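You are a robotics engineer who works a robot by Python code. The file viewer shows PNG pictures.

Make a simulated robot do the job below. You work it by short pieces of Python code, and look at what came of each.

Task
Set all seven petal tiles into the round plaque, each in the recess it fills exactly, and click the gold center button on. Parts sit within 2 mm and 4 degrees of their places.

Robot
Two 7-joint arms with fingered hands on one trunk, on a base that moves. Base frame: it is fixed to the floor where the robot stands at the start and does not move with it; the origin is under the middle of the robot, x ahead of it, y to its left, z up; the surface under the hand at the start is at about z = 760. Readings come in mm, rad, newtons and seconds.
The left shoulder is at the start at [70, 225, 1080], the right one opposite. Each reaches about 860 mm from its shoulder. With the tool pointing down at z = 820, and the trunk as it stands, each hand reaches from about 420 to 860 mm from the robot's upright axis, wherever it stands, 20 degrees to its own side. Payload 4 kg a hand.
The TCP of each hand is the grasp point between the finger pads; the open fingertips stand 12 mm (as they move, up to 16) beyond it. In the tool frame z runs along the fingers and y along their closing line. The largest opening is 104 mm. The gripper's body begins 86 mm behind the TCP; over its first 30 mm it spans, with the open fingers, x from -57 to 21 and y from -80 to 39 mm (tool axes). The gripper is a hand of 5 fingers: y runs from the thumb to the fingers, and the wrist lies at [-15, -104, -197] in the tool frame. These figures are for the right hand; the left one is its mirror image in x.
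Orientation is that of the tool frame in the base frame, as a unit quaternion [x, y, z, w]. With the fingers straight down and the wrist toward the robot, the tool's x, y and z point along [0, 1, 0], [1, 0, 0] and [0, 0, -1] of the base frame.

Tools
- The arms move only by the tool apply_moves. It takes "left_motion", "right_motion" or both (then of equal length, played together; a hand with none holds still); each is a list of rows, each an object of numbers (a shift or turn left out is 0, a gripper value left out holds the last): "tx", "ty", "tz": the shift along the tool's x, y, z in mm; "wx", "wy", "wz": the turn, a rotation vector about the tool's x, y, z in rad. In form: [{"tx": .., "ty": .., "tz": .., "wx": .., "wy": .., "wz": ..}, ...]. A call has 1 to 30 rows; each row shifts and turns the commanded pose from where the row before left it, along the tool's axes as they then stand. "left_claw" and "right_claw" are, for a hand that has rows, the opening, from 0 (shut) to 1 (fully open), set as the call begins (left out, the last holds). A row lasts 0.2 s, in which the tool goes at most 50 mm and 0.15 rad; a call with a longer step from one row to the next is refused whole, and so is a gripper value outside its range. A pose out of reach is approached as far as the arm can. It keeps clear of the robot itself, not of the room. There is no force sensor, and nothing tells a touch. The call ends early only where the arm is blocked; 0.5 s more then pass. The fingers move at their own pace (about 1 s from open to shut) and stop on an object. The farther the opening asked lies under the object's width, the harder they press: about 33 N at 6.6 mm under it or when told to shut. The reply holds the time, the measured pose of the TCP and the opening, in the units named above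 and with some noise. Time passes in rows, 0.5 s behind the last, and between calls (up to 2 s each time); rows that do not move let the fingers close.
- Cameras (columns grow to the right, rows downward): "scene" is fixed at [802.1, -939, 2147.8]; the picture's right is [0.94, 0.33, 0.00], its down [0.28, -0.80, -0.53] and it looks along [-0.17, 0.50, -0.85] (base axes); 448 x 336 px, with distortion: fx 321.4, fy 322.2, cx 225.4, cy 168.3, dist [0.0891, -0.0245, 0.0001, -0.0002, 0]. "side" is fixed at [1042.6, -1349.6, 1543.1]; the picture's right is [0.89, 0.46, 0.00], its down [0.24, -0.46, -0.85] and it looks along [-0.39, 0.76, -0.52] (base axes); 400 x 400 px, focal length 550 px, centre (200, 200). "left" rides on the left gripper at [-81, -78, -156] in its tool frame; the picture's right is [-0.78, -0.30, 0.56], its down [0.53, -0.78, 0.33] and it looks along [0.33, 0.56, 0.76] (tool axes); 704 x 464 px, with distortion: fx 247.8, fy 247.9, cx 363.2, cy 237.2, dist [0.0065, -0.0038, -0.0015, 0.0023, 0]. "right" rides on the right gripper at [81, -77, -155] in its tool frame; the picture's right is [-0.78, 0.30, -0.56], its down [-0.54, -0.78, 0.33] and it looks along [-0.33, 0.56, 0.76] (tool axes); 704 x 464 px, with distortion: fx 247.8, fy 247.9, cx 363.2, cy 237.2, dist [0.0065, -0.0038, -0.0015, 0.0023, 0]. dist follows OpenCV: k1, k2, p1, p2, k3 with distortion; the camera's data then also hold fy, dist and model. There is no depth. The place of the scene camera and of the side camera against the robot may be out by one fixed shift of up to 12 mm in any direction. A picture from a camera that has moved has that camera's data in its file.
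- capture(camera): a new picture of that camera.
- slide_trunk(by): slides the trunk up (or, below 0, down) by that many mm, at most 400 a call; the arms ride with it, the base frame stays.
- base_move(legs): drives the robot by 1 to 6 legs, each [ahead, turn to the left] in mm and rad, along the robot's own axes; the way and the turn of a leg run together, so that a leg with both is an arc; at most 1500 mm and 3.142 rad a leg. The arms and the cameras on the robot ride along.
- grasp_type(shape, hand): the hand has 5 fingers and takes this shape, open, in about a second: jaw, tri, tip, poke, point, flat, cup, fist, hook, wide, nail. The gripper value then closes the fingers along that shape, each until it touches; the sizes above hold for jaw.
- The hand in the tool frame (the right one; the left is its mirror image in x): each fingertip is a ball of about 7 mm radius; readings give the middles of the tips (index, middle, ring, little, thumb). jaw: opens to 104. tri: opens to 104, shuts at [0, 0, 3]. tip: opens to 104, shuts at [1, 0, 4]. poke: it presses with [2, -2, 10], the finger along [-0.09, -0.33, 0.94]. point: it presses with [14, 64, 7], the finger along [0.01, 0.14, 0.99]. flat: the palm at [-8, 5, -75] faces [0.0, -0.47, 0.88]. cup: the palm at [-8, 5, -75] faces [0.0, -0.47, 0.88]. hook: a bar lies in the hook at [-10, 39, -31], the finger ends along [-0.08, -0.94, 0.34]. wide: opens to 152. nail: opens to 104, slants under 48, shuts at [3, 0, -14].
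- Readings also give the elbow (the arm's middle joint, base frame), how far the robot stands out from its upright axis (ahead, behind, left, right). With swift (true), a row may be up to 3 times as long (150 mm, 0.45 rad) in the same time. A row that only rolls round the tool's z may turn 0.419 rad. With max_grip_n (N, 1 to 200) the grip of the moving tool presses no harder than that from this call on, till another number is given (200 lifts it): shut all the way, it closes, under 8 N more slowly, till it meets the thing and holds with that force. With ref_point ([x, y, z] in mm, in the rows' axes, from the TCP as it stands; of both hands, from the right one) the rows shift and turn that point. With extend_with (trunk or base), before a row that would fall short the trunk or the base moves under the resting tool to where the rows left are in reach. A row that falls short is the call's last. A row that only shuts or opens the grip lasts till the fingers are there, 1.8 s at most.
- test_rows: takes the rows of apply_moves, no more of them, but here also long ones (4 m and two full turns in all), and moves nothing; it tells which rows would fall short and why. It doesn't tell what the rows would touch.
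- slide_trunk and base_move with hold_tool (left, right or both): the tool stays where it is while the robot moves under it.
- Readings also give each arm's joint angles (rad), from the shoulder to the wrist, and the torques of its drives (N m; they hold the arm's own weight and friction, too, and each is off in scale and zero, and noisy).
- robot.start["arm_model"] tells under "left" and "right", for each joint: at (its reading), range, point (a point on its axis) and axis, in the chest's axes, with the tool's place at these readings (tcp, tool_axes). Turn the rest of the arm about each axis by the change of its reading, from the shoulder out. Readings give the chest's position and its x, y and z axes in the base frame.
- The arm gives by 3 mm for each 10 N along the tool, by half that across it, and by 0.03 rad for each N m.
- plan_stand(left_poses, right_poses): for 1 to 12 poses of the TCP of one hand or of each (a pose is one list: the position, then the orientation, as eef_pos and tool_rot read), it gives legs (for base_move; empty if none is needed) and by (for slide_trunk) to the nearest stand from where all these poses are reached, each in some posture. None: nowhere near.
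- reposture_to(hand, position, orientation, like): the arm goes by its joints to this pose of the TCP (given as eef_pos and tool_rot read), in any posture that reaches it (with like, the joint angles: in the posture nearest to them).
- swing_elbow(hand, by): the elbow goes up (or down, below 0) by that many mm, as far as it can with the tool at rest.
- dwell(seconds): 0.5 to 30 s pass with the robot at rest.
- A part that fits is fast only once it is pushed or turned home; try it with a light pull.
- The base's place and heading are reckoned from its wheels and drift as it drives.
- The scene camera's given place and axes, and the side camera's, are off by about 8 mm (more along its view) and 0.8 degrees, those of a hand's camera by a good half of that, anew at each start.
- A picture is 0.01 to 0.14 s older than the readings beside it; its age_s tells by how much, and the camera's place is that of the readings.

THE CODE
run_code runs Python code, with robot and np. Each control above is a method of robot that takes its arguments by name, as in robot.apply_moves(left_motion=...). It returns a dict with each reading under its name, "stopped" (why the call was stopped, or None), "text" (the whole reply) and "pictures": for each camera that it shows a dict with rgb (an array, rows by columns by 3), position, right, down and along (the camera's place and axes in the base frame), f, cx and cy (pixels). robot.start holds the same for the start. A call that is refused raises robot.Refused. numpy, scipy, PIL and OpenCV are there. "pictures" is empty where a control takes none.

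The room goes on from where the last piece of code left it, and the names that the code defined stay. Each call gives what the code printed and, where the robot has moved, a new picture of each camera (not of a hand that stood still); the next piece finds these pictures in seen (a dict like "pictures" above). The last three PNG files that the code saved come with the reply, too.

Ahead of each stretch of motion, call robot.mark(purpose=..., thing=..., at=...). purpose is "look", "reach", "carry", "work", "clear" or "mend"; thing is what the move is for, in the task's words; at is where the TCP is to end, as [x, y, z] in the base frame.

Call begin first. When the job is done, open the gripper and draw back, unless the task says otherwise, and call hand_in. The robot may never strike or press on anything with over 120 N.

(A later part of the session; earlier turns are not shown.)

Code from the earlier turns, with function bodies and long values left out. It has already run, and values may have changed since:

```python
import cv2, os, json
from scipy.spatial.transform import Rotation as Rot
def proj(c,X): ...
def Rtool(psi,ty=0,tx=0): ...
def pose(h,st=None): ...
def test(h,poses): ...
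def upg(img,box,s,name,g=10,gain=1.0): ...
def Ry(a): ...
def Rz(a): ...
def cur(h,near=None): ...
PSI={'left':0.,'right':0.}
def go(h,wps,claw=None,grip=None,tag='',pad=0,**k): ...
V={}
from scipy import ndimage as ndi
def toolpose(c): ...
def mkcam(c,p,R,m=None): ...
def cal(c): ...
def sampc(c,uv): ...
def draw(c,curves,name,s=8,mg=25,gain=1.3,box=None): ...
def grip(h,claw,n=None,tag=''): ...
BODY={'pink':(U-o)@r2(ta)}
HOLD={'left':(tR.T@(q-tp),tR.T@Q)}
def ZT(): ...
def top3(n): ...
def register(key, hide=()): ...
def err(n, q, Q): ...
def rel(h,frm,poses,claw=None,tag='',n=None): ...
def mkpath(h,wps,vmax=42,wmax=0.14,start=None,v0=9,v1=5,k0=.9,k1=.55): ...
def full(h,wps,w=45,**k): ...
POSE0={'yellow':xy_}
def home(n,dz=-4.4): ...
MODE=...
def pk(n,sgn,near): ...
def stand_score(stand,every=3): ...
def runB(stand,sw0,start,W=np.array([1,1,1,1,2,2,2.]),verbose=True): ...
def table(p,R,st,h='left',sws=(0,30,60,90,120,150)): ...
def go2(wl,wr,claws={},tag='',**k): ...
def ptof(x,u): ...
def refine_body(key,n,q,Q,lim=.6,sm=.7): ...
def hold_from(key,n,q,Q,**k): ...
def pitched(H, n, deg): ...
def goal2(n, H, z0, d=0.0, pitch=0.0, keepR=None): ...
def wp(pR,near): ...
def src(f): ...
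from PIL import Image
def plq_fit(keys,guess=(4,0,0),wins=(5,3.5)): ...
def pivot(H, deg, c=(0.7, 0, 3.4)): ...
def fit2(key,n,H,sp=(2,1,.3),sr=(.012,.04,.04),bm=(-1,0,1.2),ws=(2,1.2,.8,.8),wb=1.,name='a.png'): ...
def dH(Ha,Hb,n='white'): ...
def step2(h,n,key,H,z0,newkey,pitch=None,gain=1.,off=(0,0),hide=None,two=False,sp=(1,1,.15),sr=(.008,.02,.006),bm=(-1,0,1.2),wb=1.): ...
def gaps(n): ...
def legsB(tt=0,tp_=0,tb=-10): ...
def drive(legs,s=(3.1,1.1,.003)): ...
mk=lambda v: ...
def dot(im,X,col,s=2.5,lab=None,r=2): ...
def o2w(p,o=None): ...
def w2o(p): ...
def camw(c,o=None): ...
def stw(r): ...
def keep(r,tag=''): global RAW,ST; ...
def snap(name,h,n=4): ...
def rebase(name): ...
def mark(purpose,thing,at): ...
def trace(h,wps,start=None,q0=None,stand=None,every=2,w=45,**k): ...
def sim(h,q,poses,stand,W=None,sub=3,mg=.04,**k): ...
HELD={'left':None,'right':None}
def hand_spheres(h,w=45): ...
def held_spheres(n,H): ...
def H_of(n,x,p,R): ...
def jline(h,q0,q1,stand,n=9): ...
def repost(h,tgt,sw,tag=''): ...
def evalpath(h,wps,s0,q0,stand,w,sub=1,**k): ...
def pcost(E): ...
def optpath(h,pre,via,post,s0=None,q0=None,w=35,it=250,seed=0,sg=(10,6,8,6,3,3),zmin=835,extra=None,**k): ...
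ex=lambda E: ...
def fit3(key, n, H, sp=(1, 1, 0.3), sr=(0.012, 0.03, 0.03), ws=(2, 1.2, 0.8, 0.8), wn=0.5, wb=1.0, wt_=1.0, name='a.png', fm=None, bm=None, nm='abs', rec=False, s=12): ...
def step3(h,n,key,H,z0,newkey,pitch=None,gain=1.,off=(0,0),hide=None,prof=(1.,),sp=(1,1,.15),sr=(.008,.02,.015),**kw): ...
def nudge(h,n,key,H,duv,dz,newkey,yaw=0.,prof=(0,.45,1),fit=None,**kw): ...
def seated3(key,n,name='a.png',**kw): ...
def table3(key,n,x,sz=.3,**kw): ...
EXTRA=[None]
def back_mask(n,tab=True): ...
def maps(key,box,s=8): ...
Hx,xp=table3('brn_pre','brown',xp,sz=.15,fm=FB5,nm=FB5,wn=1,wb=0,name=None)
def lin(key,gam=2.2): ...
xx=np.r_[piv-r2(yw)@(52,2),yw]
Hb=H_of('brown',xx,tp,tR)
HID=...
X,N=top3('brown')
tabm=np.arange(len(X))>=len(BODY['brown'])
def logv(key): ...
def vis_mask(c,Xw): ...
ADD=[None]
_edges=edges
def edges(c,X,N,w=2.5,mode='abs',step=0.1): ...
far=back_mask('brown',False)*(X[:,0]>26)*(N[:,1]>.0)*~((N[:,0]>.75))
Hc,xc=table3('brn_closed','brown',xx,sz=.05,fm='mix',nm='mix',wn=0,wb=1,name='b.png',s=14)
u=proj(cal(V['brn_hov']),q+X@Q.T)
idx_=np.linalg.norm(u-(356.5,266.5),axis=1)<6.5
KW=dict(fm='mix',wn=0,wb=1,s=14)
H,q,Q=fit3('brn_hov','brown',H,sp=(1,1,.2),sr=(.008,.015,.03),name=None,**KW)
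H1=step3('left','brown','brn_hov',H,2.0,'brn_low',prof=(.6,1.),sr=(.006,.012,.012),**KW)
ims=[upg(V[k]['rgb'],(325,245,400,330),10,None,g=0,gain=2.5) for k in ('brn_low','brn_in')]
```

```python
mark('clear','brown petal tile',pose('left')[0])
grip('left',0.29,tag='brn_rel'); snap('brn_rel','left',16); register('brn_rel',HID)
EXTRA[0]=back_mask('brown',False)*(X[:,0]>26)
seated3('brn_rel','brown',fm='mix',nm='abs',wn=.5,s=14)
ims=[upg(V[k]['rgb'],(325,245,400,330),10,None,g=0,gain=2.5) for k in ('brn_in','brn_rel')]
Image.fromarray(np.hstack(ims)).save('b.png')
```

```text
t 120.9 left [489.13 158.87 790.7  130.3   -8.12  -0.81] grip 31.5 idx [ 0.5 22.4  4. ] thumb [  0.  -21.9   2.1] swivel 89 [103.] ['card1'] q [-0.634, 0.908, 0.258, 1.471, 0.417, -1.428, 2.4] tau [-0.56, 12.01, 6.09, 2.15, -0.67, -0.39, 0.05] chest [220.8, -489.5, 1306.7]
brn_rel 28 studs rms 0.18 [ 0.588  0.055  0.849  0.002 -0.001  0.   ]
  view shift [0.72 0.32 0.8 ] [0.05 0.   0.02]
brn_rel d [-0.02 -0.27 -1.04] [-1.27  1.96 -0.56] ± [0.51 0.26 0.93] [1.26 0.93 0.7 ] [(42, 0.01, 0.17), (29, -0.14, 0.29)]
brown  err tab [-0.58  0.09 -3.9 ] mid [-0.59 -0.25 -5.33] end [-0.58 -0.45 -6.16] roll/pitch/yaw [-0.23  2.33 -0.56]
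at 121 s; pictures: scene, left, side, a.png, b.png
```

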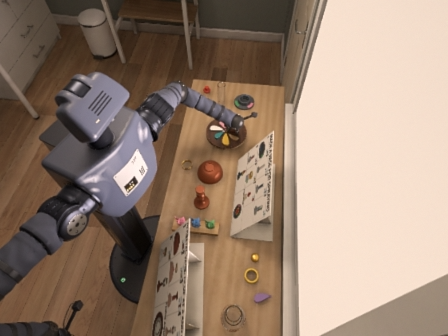

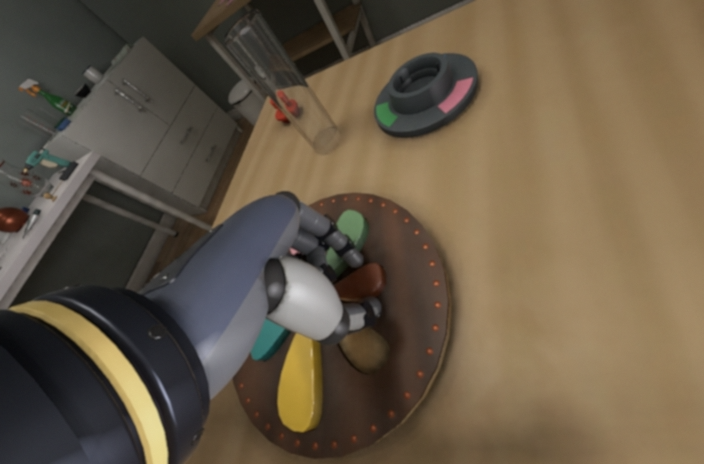

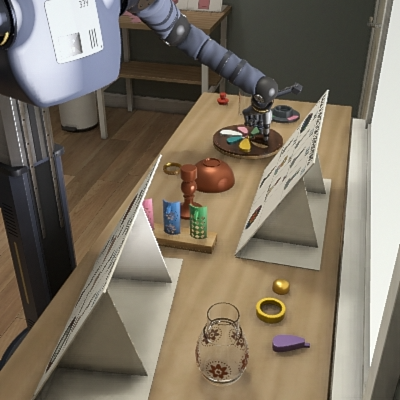

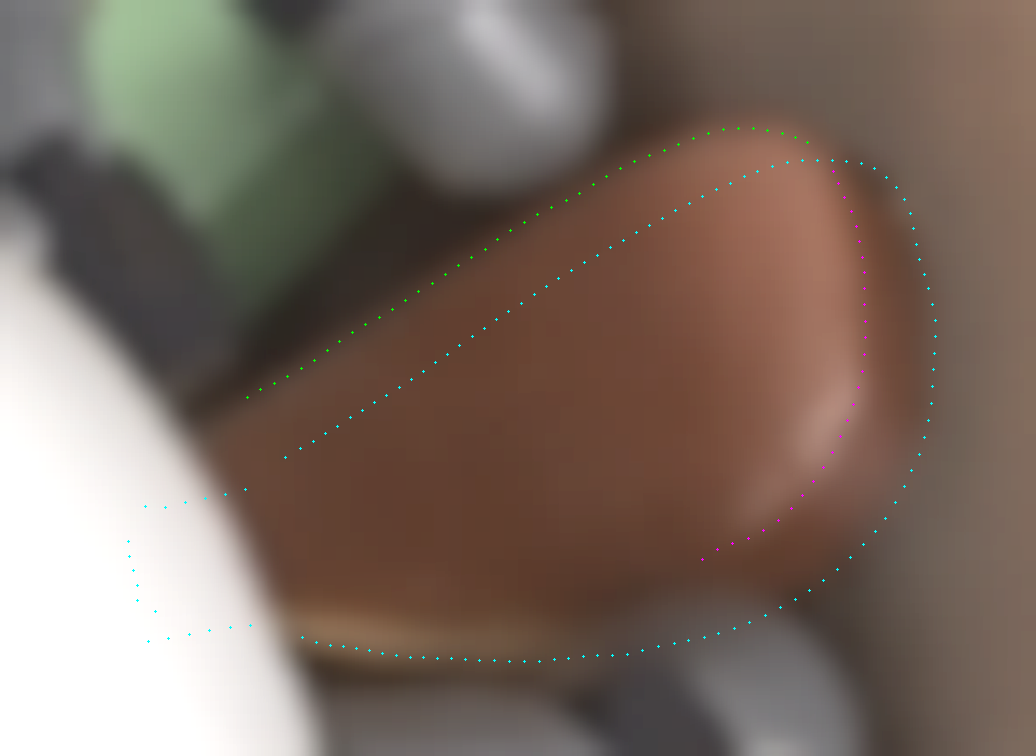

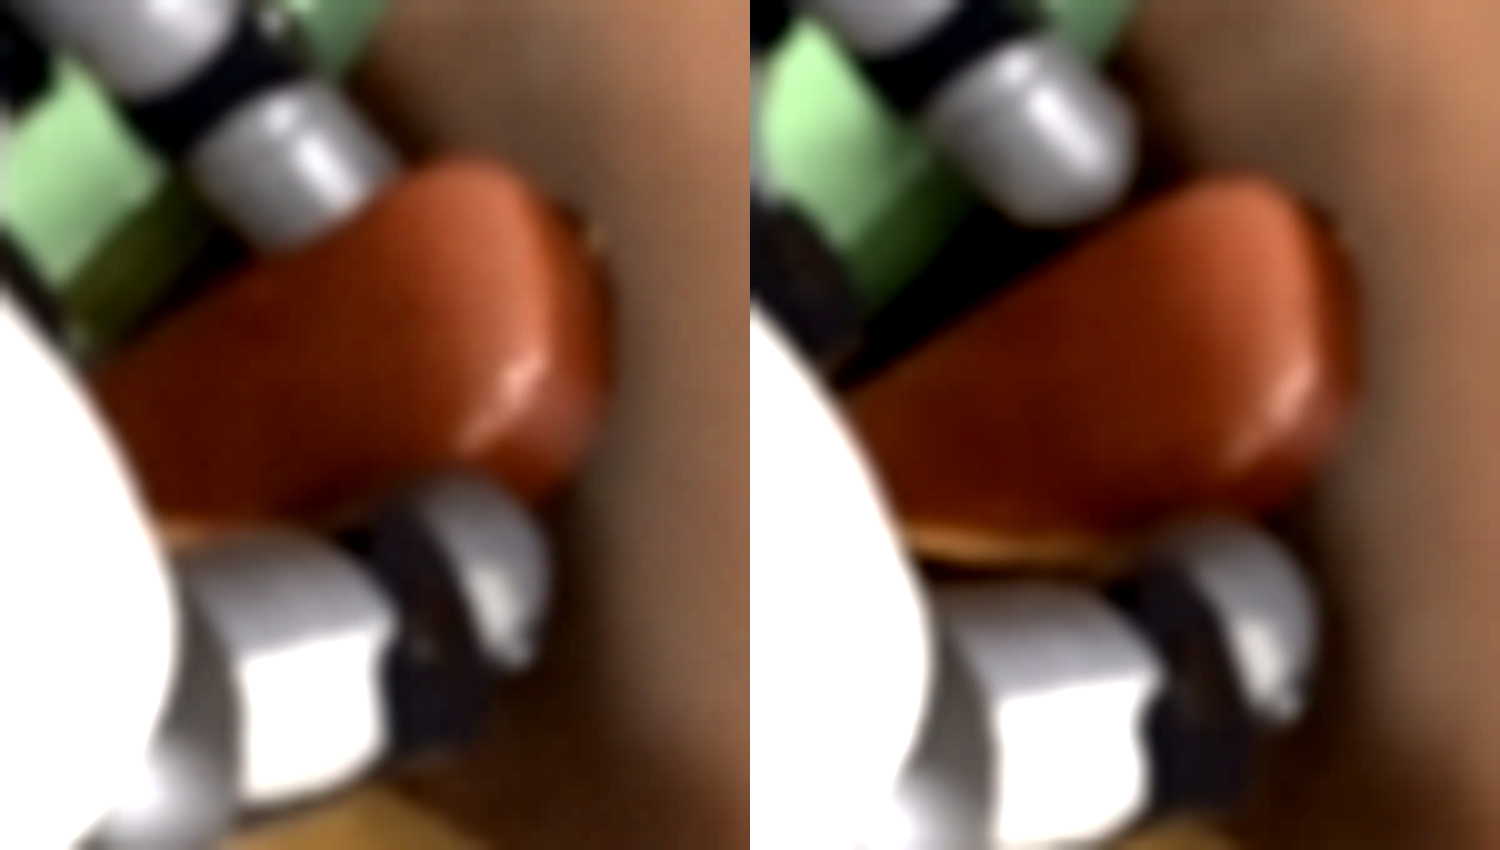

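```python
tp,tR=V['brn_rel']['tp']; p,A=home('brown'); c=cal(V['brn_rel'])
A2=A@Ry(np.radians(4.6)); p2=p+A@np.array([66,0,0])-A2@np.array([66,0,0])
for nm_,(pp,AA) in (('seated',(p,A)),('tab up',(p2,A2))):
    for key,kw in ((lambda:'brn_rel',dict(fm='mix',nm='abs',wn=.5)),(lambda:lin('brn_rel'),dict(fm='mix',nm='abs',wn=.5))):
        k=key()
        if k!='brn_rel': kw=dict(fm=np.array([1,-1.3,0])*3,nm='abs',wn=.5)
        Hs,q,Q=fit3(k,'brown',(tR.T@(pp-tp),tR.T@AA),sp=(2,2,.05),sr=(.001,.001,.08),wb=0,ws=(2.5,1.5,1,.8),name=None,**kw); print(nm_,end=''); err('brown',q,Q)
draw(c,[(p+top3('brown')[0]@A.T,(0,255,0)),(p2+top3('brown')[0]@A2.T,(255,255,0))],'a.png',s=16,mg=6,gain=2.2);
```

```text
brn_rel d [ 0.74 -0.39 -0.  ] [-0.    0.   -2.11] ± [0.1  0.08 0.05] [0.06 0.06 0.35] [(42, -0.01, 0.12), (29, -0.08, 0.33)]
seated  err tab [ 0.43  0.7  -4.4 ] mid [ 0.48 -0.59 -4.4 ] end [ 0.58 -1.33 -4.4 ] roll/pitch/yaw [ 0.    0.   -2.11]
brn_rel_l d [ 0.67 -0.72 -0.  ] [-0.   -0.   -1.27] ± [0.09 0.08 0.05] [0.06 0.06 0.3 ] [(42, -0.02, 0.09), (29, -0.1, 0.3)]
seated  err tab [ 0.24 -0.11 -4.4 ] mid [ 0.27 -0.89 -4.4 ] end [ 0.33 -1.33 -4.4 ] roll/pitch/yaw [-0.   -0.   -1.27]
brn_rel d [ 0.19 -1.43 -0.  ] [-0.   -0.01  1.17] ± [0.1  0.09 0.05] [0.06 0.06 0.39] [(43, -0.21, 0.28), (29, -0.27, 0.39)]
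tab up  err tab [-0.26 -2.15 -0.07] mid [-0.42 -1.44 -2.87] end [-0.55 -1.03 -4.48] roll/pitch/yaw [-0.05  4.6   1.17]
brn_rel_l d [ 0.11 -1.85 -0.  ] [-0.   -0.01  1.87] ± [0.1  0.08 0.05] [0.06 0.06 0.3 ] [(43, -0.01, 0.12), (29, -0.28, 0.28)]
tab up  err tab [-0.48 -2.95 -0.08] mid [-0.68 -1.82 -2.87] end [-0.85 -1.17 -4.48] roll/pitch/yaw [-0.08  4.6   1.87]
at 121 s; pictures: a.png
```

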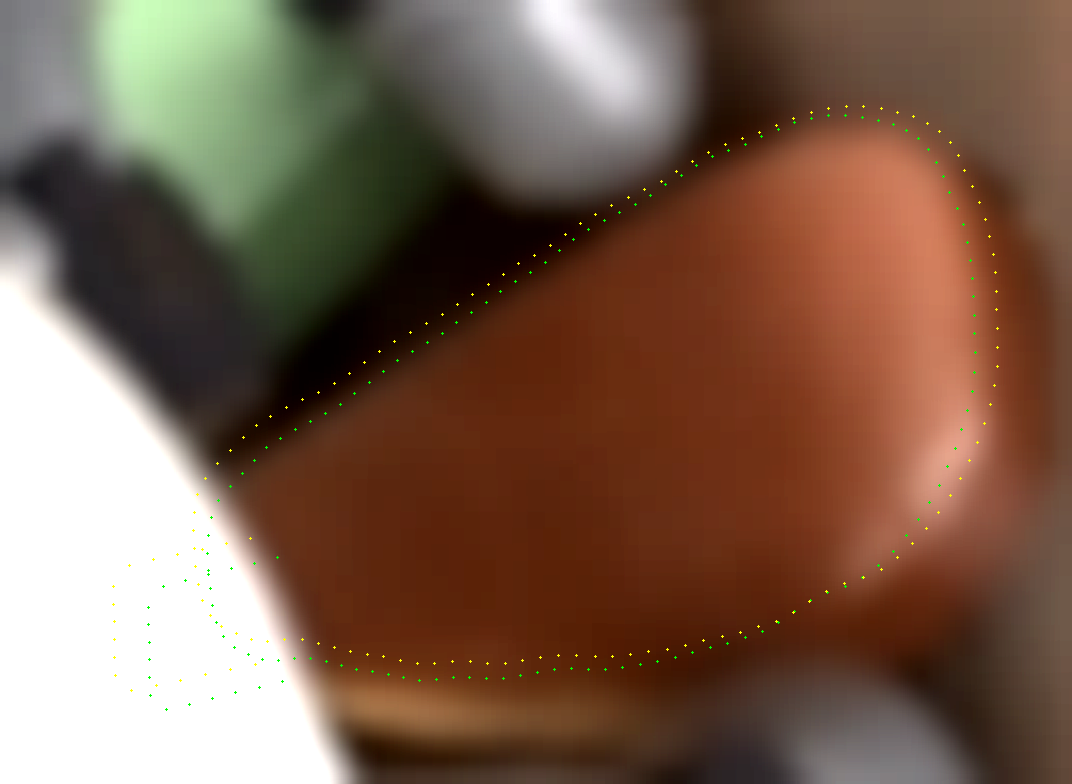

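```python
EXTRA[0]=None; HELD['left']=None
for k in ('teal_pre','teal_pre2','teal_at'):
    Hx,x=table3(k,'purple',POSE0['purple'],sz=.1,fm='mix',nm='abs',wn=.5,wb=1,name='a.png' if k=='teal_pre2' else None,ws=(3,2,1.2,.8))
    if k=='teal_pre2': xpu=x.copy()
POSE0['purple']=xpu; g,a,r_,b=pk('purple',1,-50); print(g,a,r_,b); s=cur('left',PSI['left'])
w6,E=optpath('left',[(s[0],s[1],818,s[3],s[4],s[5])],[(515,20,852,105,-4,0),(570,-170,892,62,0,0),(625,-330,905,32,0,0),(700,-475,900,-2,0,0),(795,-585,860,-42,0,0)],[(g[0]-3,g[1]+3,815,a),(*g,797,a),(*g,775.5,a)],w=42,it=300,v0=6)
trace('left',w6,w=42,v0=6);
```

```text
teal_pre d [-0.52  0.06 -0.01] [ 0.04  0.05 -0.84] ± [0.1  0.07 0.1 ] [0.11 0.11 0.15] [(56, -0.11, 0.15), (61, -0.42, 0.42), (18, 0.33, 0.41), (60, 0.1, 0.34)]
  pose [ 901.8 -601.2] -156.29 z 759.95 widest in tool [-263.    52.9  198.9] phi -142.8
teal_pre2 d [ 0.14 -0.39 -0.02] [ 0.03  0.03 -0.29] ± [0.09 0.06 0.1 ] [0.11 0.11 0.13] [(56, -0.08, 0.12), (48, -0.67, 0.67), (18, 0.36, 0.46), (47, -0.09, 0.87)]
  pose [ 902.2 -601.1] -155.74 z 759.96 widest in tool [-216.3    6.4  155.3] phi -142.2
teal_at d [ 0.   -0.56 -0.12] [-0.01  0.12  0.02] ± [0.08 0.04 0.09] [0.11 0.09 0.08] [(70, -0.14, 0.26), (34, -0.79, 0.79), (18, 0.01, 0.92), (34, -0.06, 0.81)]
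  pose [ 901.9 -601. ] -155.42 z 759.75 widest in tool [-180.8  -19.5   15.8] phi -141.9
[ 848.425 -626.918] -52.23638899930336 [501.678 112.747] 79.22618394313304
cost 102 -> 91 rows 30 {'dh': 18, 'ca': 58, 'ch': 27, 'mg': 26} dq 0.24 [[487.0, 15.0, 856.0, 101.0, 1.0, 6.0], [603.0, -176.0, 916.0, 59.0, 1.0, 1.0], [629.0, -332.0, 914.0, 25.0, -3.0, 0.0], [688.0, -483.0, 923.0, -5.0, -5.0, -2.0], [792.0, -598.0, 845.0, -32.0, -7.0, -2.0]]
0 [489. 159. 800. 130.  -8.  -1.] (105, 'card1') arm 107 card1 chest 179 sw 90 [-0.66  0.92  0.28  1.49  0.43 -1.44  2.39]
2 [488. 126. 837. 124.  -5.   1.] (109, 'card1') arm 131 card1 chest 181 sw 90 [-0.83  0.93  0.42  1.71  0.49 -1.5   2.32]
4 [487.  55. 848. 109.  -0.   5.] (80, 'card1') arm 156 card1 chest 180 sw 92 [-0.93  0.92  0.43  1.94  0.49 -1.51  2.21]
6 [494. -17. 867.  94.   1.   6.] (53, 'bowl') arm 190 card1 chest 183 sw 92 [-0.95  0.95  0.35  2.17  0.4  -1.57  2.17]
8 [538. -80. 893.  80.   1.   4.] (69, 'bowl') arm 195 card1 chest 174 sw 86 [-0.7   1.06  0.09  2.28  0.34 -1.7   2.14]
10 [ 587. -142.  913.   66.    1.    2.] (56, 'card1') arm 192 card1 chest 144 sw 70 [-0.3   0.99 -0.23  2.32  0.23 -1.85  1.94]
12 [ 611. -212.  916.   51.    1.    1.] (47, 'card1') arm 183 candle chest 111 sw 58 [-0.11  0.86 -0.45  2.34  0.06 -1.87  1.72]
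14 [ 620. -282.  914.   36.   -2.    0.] (48, 'card1') arm 153 card2 chest 81 sw 50 [-0.02  0.76 -0.6   2.35 -0.05 -1.8   1.55]
16 [ 635. -355.  915.   20.   -3.   -0.] (48, 'card1') arm 116 card2 chest 65 sw 42 [ 0.09  0.64 -0.73  2.3  -0.1  -1.71  1.36]
18 [ 662. -432.  920.    5.   -4.   -2.] (44, 'card1') arm 85 card2 chest 72 sw 36 [ 0.23  0.5  -0.81  2.19 -0.07 -1.61  1.16]
20 [ 701. -503.  920.   -9.   -5.   -2.] (57, 'card1') arm 80 card2 chest 86 sw 36 [ 0.37  0.38 -0.85  2.    0.06 -1.45  0.96]
22 [ 747. -559.  884.  -20.   -6.   -2.] (72, 'card2') arm 82 card2 chest 67 sw 36 [ 0.48  0.28 -0.88  1.68  0.18 -1.19  0.77]
24 [ 797. -601.  842.  -34.   -7.   -2.] (57, 'yring') arm 77 card1 chest 52 sw 40 [ 0.63  0.17 -0.92  1.27  0.43 -0.9   0.43]
26 [ 832. -617.  828.  -48.   -2.   -1.] (44, 'yring') arm 59 card1 chest 46 sw 44 [ 0.78  0.06 -0.96  0.94  0.71 -0.79 -0.03]
28 [ 848. -627.  793.  -52.    0.    0.] (23, 'yring') arm 58 card1 chest 32 sw 42 [ 0.85 -0.08 -0.96  0.57  0.87 -0.64 -0.33]
30 [ 848. -627.  775.  -52.    0.    0.] (18, 'yring') arm 60 card1 chest 27 sw 42 [ 0.87 -0.14 -0.95  0.41  0.95 -0.57 -0.46]
at 121 s; pictures: a.png
```

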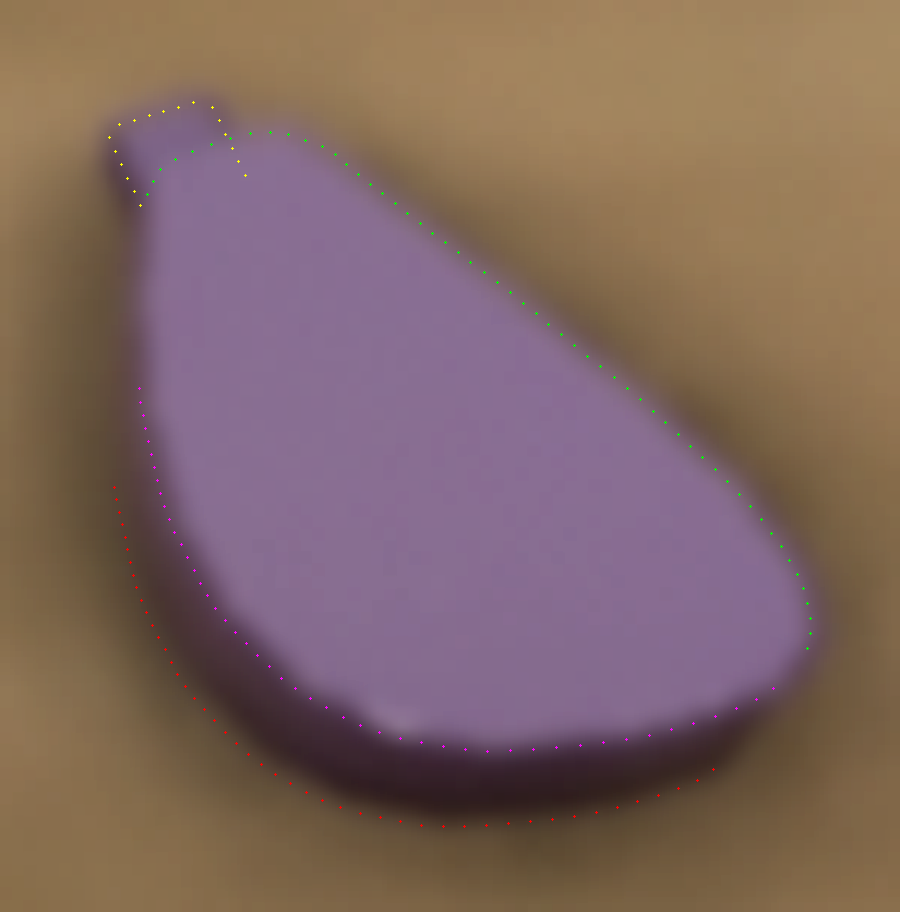

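```python
base=V['brn_pre']; x=POSE0['purple']; Xw=np.r_[x[:2],ZT()]+top3('purple')[0]@Rz(x[2]).T; ims=[]
for w in ((g[0],g[1],776,a),(832,-612,826,-48),(848,-610,822,-50),(856,-606,818,-50)):
    c=mkcam(base,np.array(w[:3],float),Rtool(*w[3:])); im=upg(base['rgb'],(300,220,460,350),4,None,g=0).copy()
    for u in proj(c,Xw): cv2.circle(im,(int((u[0]-299.5)*4),int((u[1]-219.5)*4)),1,(0,0,255),-1)
    ims.append(im)
Image.fromarray(np.vstack([np.hstack(ims[:2]),np.hstack(ims[2:])])).save('a.png')
```

```text
at 121 s; pictures: a.png
```

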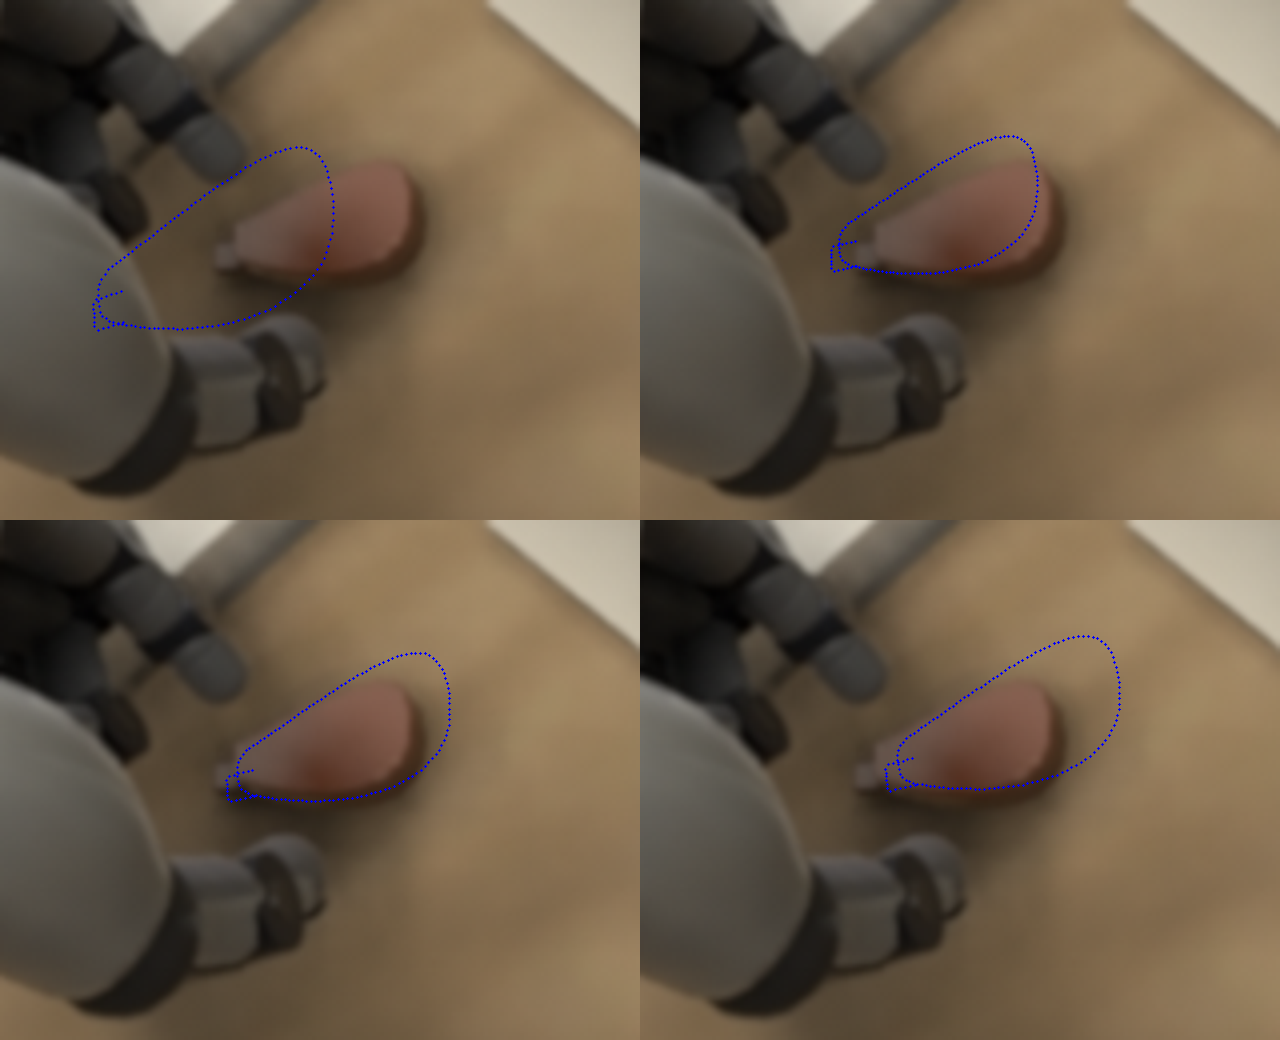

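```python
w6=[(s[0],s[1],818,s[3],s[4],s[5]),(497,15,860,101,0,5),(592,-176,912,59,1,1),(627,-332,914,25,-3,0),(688,-483,920,-5,-5,-2),(785,-585,855,-33,-5,-1),(836,-612,824,-48,0,0)]
s6,q6=trace('left',w6,w=33,v0=6,every=3); ps,out=mkpath('left',w6,v0=6); t=test('left',ps[:30])['text'].split('\n')[0]; print(len(ps),t)
print(test('left',ps[:27:1][:26]+[ps[-1],(np.r_[g,775.5],Rtool(a))])['text'].split('\n')[0])
if t.startswith('every') and len(ps)<=30:
    mark('reach','purple petal tile',np.r_[g,775.5])
    go('left',w6,tag='pur_pre',v0=6); snap('pur_pre','left',12)
    EXTRA[0]=back_mask('purple'); Hx,x=table3('pur_pre','purple',POSE0['purple'],sz=.1,fm='mix',nm=MODE['purple']*2,wn=1,wb=0,ws=(3,2,1.2,.8),s=14)
```

```text
0 [489. 159. 800. 130.  -8.  -1.] (106, 'card1') arm 107 card1 chest 179 sw 90 [-0.66  0.92  0.28  1.49  0.43 -1.44  2.39]
3 [492.  88. 847. 116.  -3.   3.] (86, 'card1') arm 142 card1 chest 181 sw 90 [-0.89  0.92  0.44  1.85  0.48 -1.52  2.27]
6 [507. -22. 872.  93.   0.   5.] (60, 'bowl') arm 186 card1 chest 186 sw 90 [-0.91  0.97  0.31  2.17  0.39 -1.59  2.19]
9 [ 568. -124.  905.   70.    1.    2.] (69, 'card1') arm 192 candle chest 146 sw 76 [-0.44  1.03 -0.15  2.32  0.25 -1.8   2.03]
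12 [ 605. -231.  913.   47.    0.    1.] (55, 'card1') arm 176 candle chest 95 sw 56 [-0.11  0.83 -0.49  2.36  0.01 -1.85  1.68]
15 [ 629. -339.  914.   24.   -3.   -0.] (54, 'card1') arm 124 card2 chest 64 sw 42 [ 0.05  0.66 -0.7   2.32 -0.1  -1.73  1.39]
18 [ 672. -454.  919.    1.   -5.   -2.] (55, 'card1') arm 78 card2 chest 76 sw 36 [ 0.26  0.46 -0.82  2.14 -0.05 -1.56  1.1 ]
21 [ 741. -548.  889.  -21.   -5.   -2.] (70, 'card2') arm 85 card2 chest 71 sw 38 [ 0.47  0.3  -0.87  1.73  0.19 -1.23  0.75]
24 [ 814. -603.  837.  -42.   -3.   -0.] (52, 'yring') arm 66 card1 chest 50 sw 42 [ 0.7   0.13 -0.93  1.13  0.55 -0.87  0.2 ]
27 [ 836. -612.  824.  -48.    0.    0.] (40, 'yring') arm 59 card1 chest 44 sw 42 [ 0.77  0.05 -0.95  0.92  0.66 -0.79 -0.03]
28 every row is in reach
every row is in reach
t 127.0 left [ 834.73 -613.63  820.1   -48.16    0.3     0.13] grip 31.6 idx [ 0.5 22.4  4. ] thumb [  0.  -21.9   2.1] swivel 59 [57.] ['card1'] q [0.874, 0.103, -1.206, 0.92, 0.791, -0.709, 0.106] tau [16.67, -3.15, 5.65, 4.7, -0.04, 0.91, 0.05] chest [220.7, -489.5, 1303.9]
pur_pre d [ 1.62 -0.41 -0.05] [0.1  0.02 0.04] ± [0.09 0.07 0.1 ] [0.11 0.1  0.17] [(50, -0.13, 0.13), (47, -0.1, 0.13), (12, 0.14, 0.28)]
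  pose [ 903.8 -601.5] -155.70 z 759.97 widest in tool [-0.5 20.1 60.2] phi -142.2
at 127 s; pictures: scene, left, side, a.png
```

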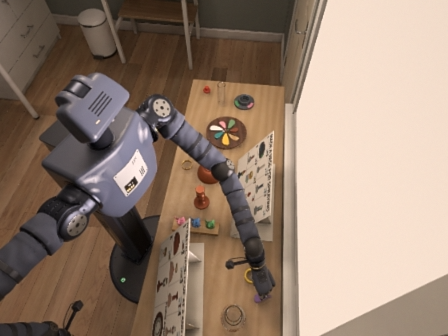

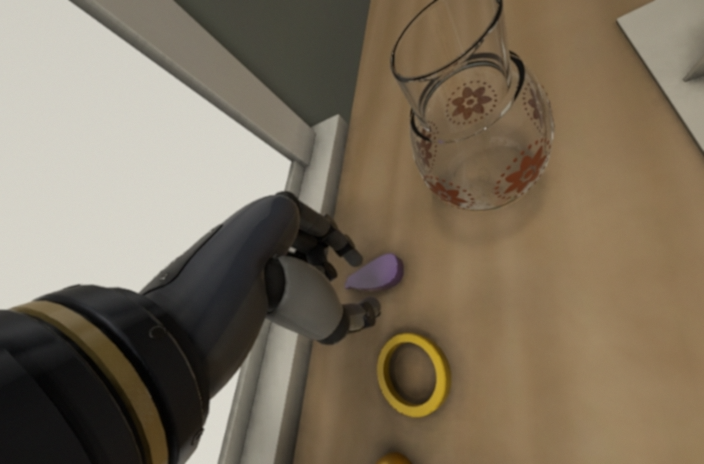

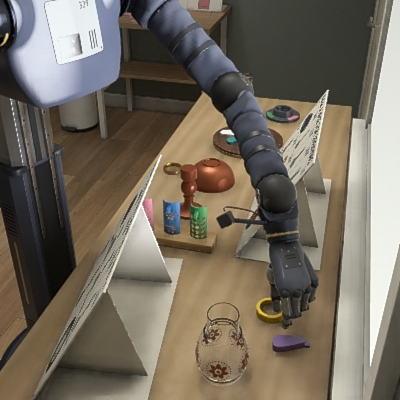

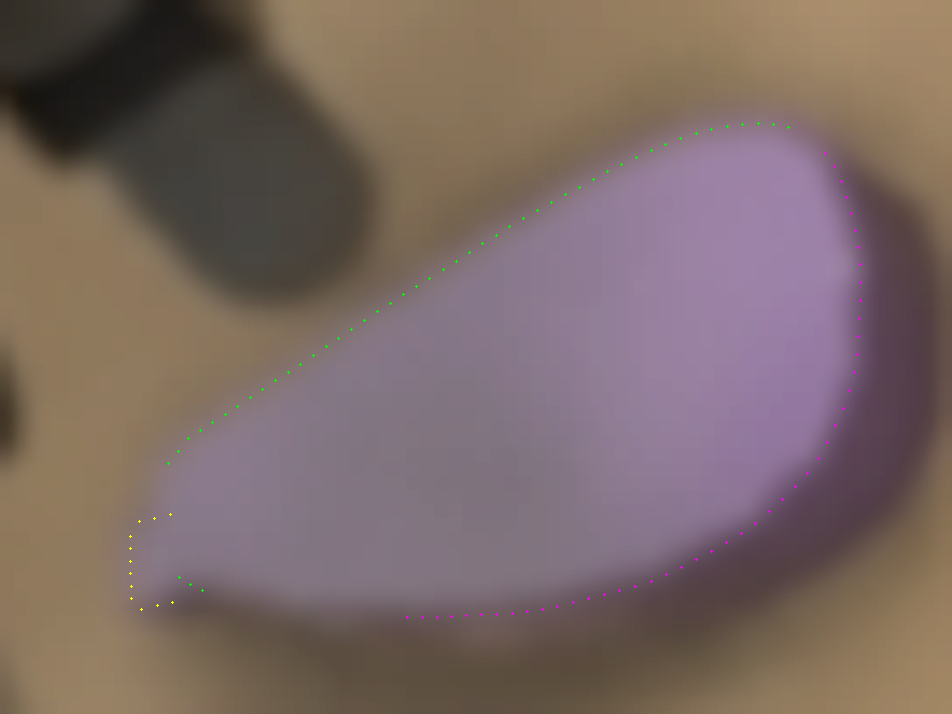

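```python
POSE0['purple']=x.copy(); g,a,r_,b=pk('purple',1,-50); print(g,a)
w7=[(g[0]-1,g[1]+1,799,a),(*g,775.6,a)]
ps,out=full('left',w7,w=45)
go('left',w7,claw=.435,tag='pur_at'); snap('pur_at','left',12)
X,N=top3('purple'); tabm=np.arange(len(X))>=len(BODY['purple'])
EXTRA[0]=back_mask('purple',False)*(X[:,0]>29)
Hx,x2=table3('pur_at','purple',x,sz=.3,fm='mix',nm=MODE['purple']*2,wn=1,wb=0,ws=(3,2,1.2,.8),s=14); print(toolpose(V['pur_at'])[0])
```

```text
[ 850.038 -627.313] -52.195524973733
5 rows; min clearance (18, 'yring') at row 4 | every row is in reach
   arm clearance (55, 'card1', 0) limit margin (np.float64(0.29), 'J2', 4) swivel [58, 56] q [ 0.91 -0.11 -1.17  0.42  1.13 -0.53 -0.4 ]
t 128.4 left [ 848.63 -627.13  777.1   -52.3    -0.04   -0.11] grip 45.5 idx [ 0.1 29.9  3.8] thumb [  0.3 -29.7   1.7] swivel 55 [58.] ['card1'] q [0.909, -0.106, -1.187, 0.433, 1.141, -0.532, -0.389] tau [16.95, -3.56, 2.91, 4.35, -0.02, 0.74, 0.1] chest [219.8, -489.4, 1306.2]
pur_at d [-0.8  -0.66 -0.48] [ 0.07  0.06 -0.81] ± [0.17 0.08 0.26] [0.11 0.11 0.27] [(37, -0.1, 0.1), (46, -0.06, 0.16)]
  pose [ 903.4 -602.9] -156.50 z 759.48 widest in tool [-1.4  0.4 17.5] phi -143.0
[ 848.05  -628.261  776.943]
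at 128 s; pictures: scene, left, side, a.png
```

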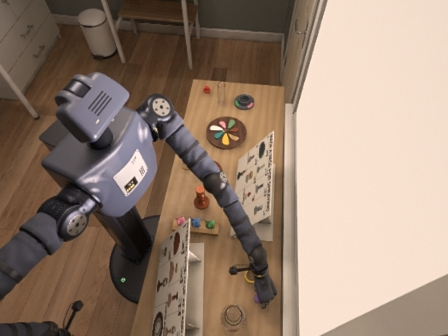

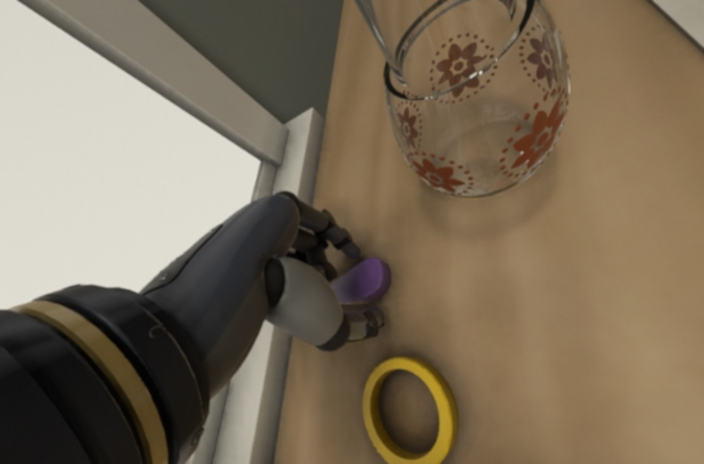

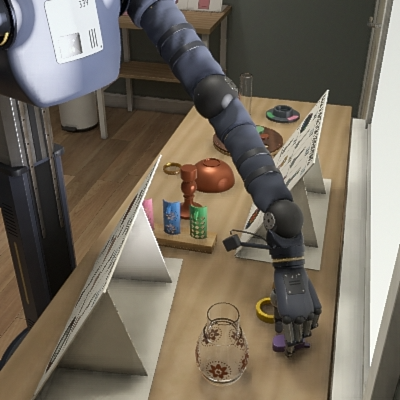

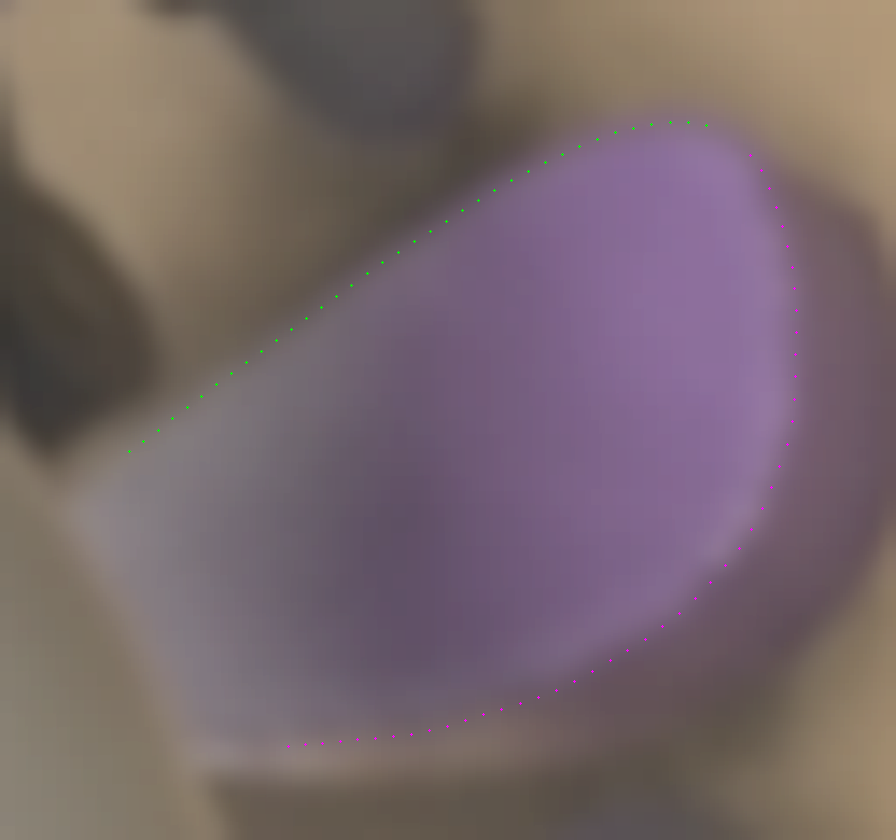

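```python
p,R=pose('left'); rel('left',(p,R),[(p+R@np.array([.8,.4,1.6]),R)],tag='pur_at2'); snap('pur_at2','left',8)
Ha,x2=table3('pur_at2','purple',x2,sz=.3,fm='mix',nm=MODE['purple']*2,wn=1,wb=0,ws=(3,2,1.2,.8),name=None); print(toolpose(V['pur_at2'])[0])
grip('left',0,10,tag='pur_closed'); snap('pur_closed','left',16)
u=proj(cal(V['pur_closed']),np.r_[x2[:2],ZT()]+X@Rz(x2[2]).T); idx_=np.linalg.norm(u-(356.5,263.5),axis=1)<6.5
EXTRA[0]=back_mask('purple',False)*(X[:,0]>30)*~idx_
Hc,x3=table3('pur_closed','purple',x2,sz=.3,fm='mix',nm=MODE['purple']*2,wn=1,wb=0,ws=(3,2,1.2,.8),s=14); dH(Ha,Hc,'purple')
Hc2,x4=table3('pur_closed','purple',x3,sz=.3,fm='mix',wn=0,wb=1,name='b.png',s=14); dH(Hc,Hc2,'purple')
```

```text
t 129.1 left [ 849.43 -627.33  774.9   -52.3    -0.04   -0.11] grip 45.5 idx [ 0.1 29.9  3.8] thumb [  0.3 -29.7   1.7] swivel 64 [57.] ['card1'] q [0.927, -0.11, -1.257, 0.412, 1.218, -0.511, -0.398] tau [16.52, -3.78, 3.85, 3.67, 0.16, 0.71, -0.08] chest [220.5, -489.6, 1304.7]
pur_at2 d [-0.68  0.31 -0.33] [0.07 0.04 0.73] ± [0.17 0.08 0.25] [0.11 0.11 0.25] [(39, -0.08, 0.09), (46, -0.09, 0.24)]
  pose [ 902.4 -601.9] -155.77 z 759.66 widest in tool [-2.7 -0.5 15.2] phi -142.3
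[ 849.022 -627.91   774.9  ]
t 130.8 left [ 849.23 -627.03  774.7   -52.3    -0.04   -0.11] grip 27.4 idx [-1.1 18.1  3.8] thumb [  0.  -21.1   2.5] swivel 63 [57.] ['card1'] q [0.927, -0.11, -1.255, 0.412, 1.218, -0.513, -0.398] tau [17.22, -4.25, 3.49, 3.96, 0.13, 0.71, 0.04] chest [220.4, -489.6, 1304.8]
pur_closed d [-0.29  0.92 -0.12] [ 0.03  0.02 -1.61] ± [0.19 0.09 0.29] [0.11 0.11 0.3 ] [(28, -0.07, 0.13), (24, 0.0, 0.07)]
  pose [ 902.8 -602.5] -157.38 z 759.86 widest in tool [-2.3 -1.2 14.8] phi -143.9
   vs ref: pinch [-0.21 -0.66  0.42] rpy [ 0.06  0.01 -1.59]
pur_closed d [-0.47 -0.22 -0.09] [-0.01  0.01 -0.44] ± [0.19 0.11 0.29] [0.11 0.11 0.3 ] [(28, -0.08, 0.12), (24, -0.03, 0.19)]
  pose [ 902.5 -603.1] -157.81 z 759.89 widest in tool [-2.8 -1.3 14.8] phi -144.3
   vs ref: pinch [0.53 0.02 0.03] rpy [ 0.04 -0.   -0.44]
at 131 s; pictures: scene, left, side, a.png, b.png
```

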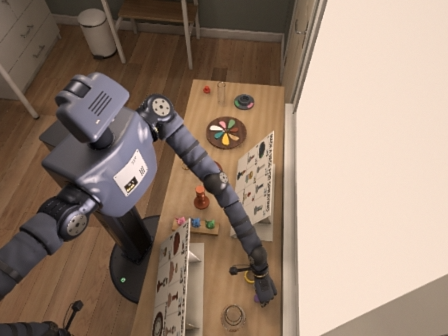

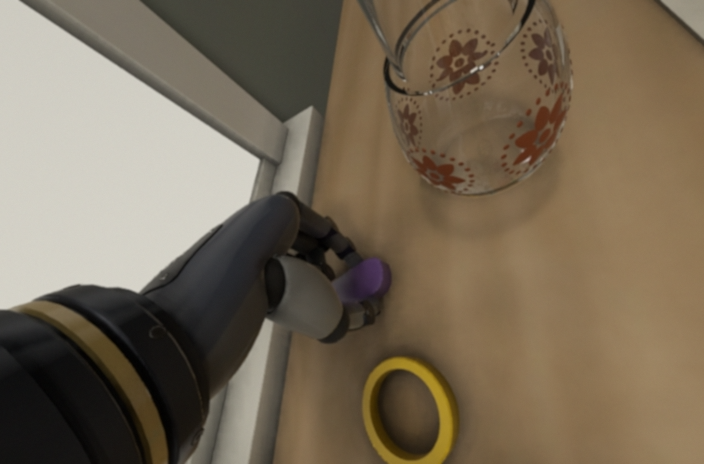

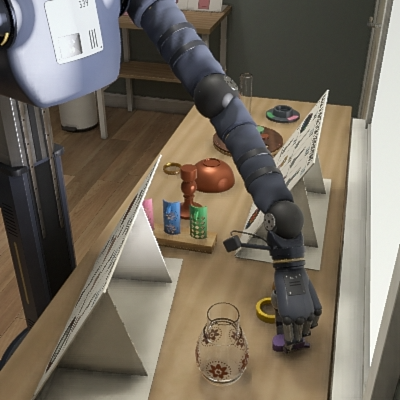

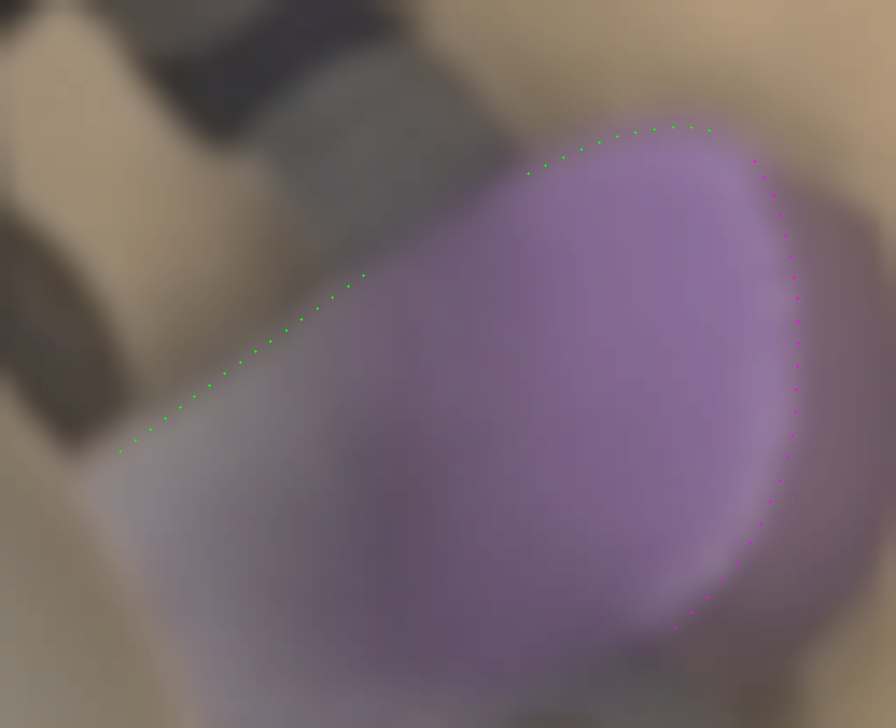

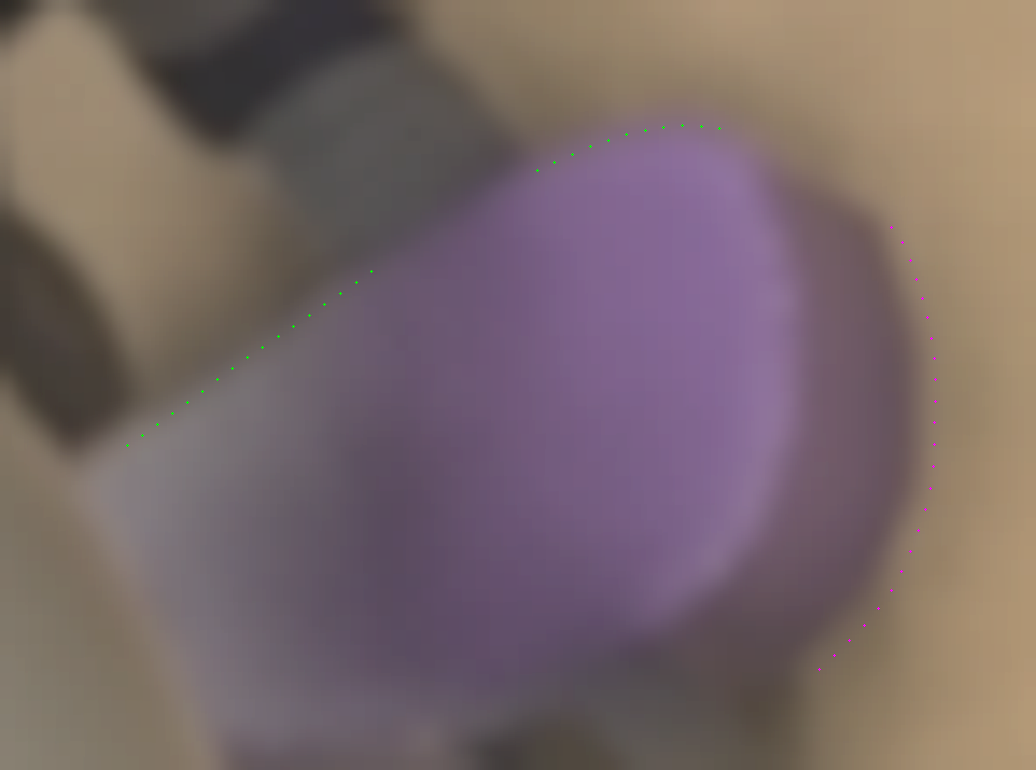

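```python
MKP=EXTRA[0].copy(); EXTRA[0]=None
Hm=((Hc[0]+Hc2[0])/2,Rot.from_matrix([Hc[1],Hc2[1]]).mean().as_matrix()); HOLD['left']=Hm; Hd=pitched(Hm,'purple',-1.3); HELD['left']=held_spheres('purple',Hd)
tg=wp(goal2('purple',Hd,10,0,.8),80); s=cur('left',PSI['left']); print(tg)
w8,E=optpath('left',[(s[0]-1,s[1]+1,806,s[3])],[(790,-588,858,-33,-5,-1),(688,-483,915,-3,-5,0),(620,-332,912,25,-3,0),(575,-176,905,48,1,1),(525,10,855,70,0,0)],[tg+(0,-7,20,-1,0,0),tg+(0,0,8,0,0,0),tg],w=28,it=300)
trace('left',w8,w=28); ps,out=mkpath('left',w8); print(len(ps),test('left',ps[:30])['text'].split('\n')[0])
```

```text
[502.025 113.739 801.968  81.041   1.976  -0.682]
cost 73 -> 63 rows 27 {'dh': 28, 'ca': 54, 'ch': 41, 'mg': 29} dq 0.25 [[792.0, -577.0, 875.0, -38.0, -9.0, 7.0], [674.0, -482.0, 931.0, -14.0, -8.0, 4.0], [637.0, -327.0, 919.0, 15.0, -4.0, -2.0], [584.0, -157.0, 886.0, 55.0, 1.0, -2.0], [522.0, -0.0, 860.0, 64.0, 2.0, -0.0]]
0 [ 849. -627.  789.  -52.   -0.   -0.] (28, 'yring') arm 55 card1 chest 42 sw 62 [ 0.93 -0.05 -1.28  0.55  1.13 -0.55 -0.26]
2 [ 823. -604.  849.  -46.   -5.    4.] (52, 'yring') arm 55 card1 chest 73 sw 64 [ 0.96  0.17 -1.28  1.01  0.96 -0.8   0.18]
4 [ 769. -560.  890.  -33.   -9.    7.] (80, 'card1') arm 82 card1 chest 103 sw 66 [ 0.9   0.4  -1.26  1.48  0.79 -1.01  0.65]
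6 [ 705. -517.  922.  -22.   -8.    5.] (67, 'card1') arm 124 card2 chest 125 sw 64 [ 0.82  0.58 -1.24  1.91  0.56 -1.22  1.05]
8 [ 663. -449.  930.   -7.   -7.    3.] (49, 'card1') arm 113 card2 chest 119 sw 66 [ 0.7   0.76 -1.25  2.19  0.34 -1.39  1.38]
10 [ 646. -368.  923.    7.   -5.   -1.] (51, 'card1') arm 134 card2 chest 89 sw 72 [ 0.58  0.93 -1.26  2.32  0.15 -1.49  1.63]
12 [ 628. -294.  914.   23.   -3.   -2.] (49, 'card1') arm 160 card2 chest 79 sw 80 [ 0.5   1.06 -1.26  2.37  0.1  -1.6   1.85]
14 [ 611. -238.  903.   39.   -1.   -2.] (48, 'card1') arm 168 candle chest 86 sw 84 [ 0.45  1.13 -1.25  2.35  0.14 -1.7   2.06]
16 [ 588. -170.  888.   54.    1.   -2.] (49, 'card1') arm 158 candle chest 112 sw 96 [ 0.39  1.26 -1.24  2.32  0.24 -1.68  2.27]
18 [557. -93. 876.  59.   2.  -1.] (49, 'bowl') arm 169 candle chest 156 sw 118 [ 0.31  1.48 -1.28  2.28  0.25 -1.45  2.4 ]
20 [527. -16. 864.  63.   2.  -0.] (59, 'card1') arm 197 bowl chest 218 sw 140 [ 0.23  1.65 -1.35  2.17  0.23 -1.17  2.51]
22 [508.  63. 844.  73.   2.  -0.] (89, 'card1') arm 178 card1 chest 218 sw 150 [ 0.2   1.68 -1.39  1.97  0.3  -0.98  2.61]
24 [502. 110. 819.  80.   2.  -1.] (70, 'card1') arm 155 card1 chest 218 sw 152 [ 0.19  1.63 -1.4   1.78  0.39 -0.89  2.63]
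26 [502. 114. 802.  81.   2.  -1.] (62, 'card1') arm 146 card1 chest 218 sw 152 [ 0.19  1.58 -1.41  1.72  0.39 -0.87  2.64]
27 every row is in reach
at 131 s; pictures: scene, side
```

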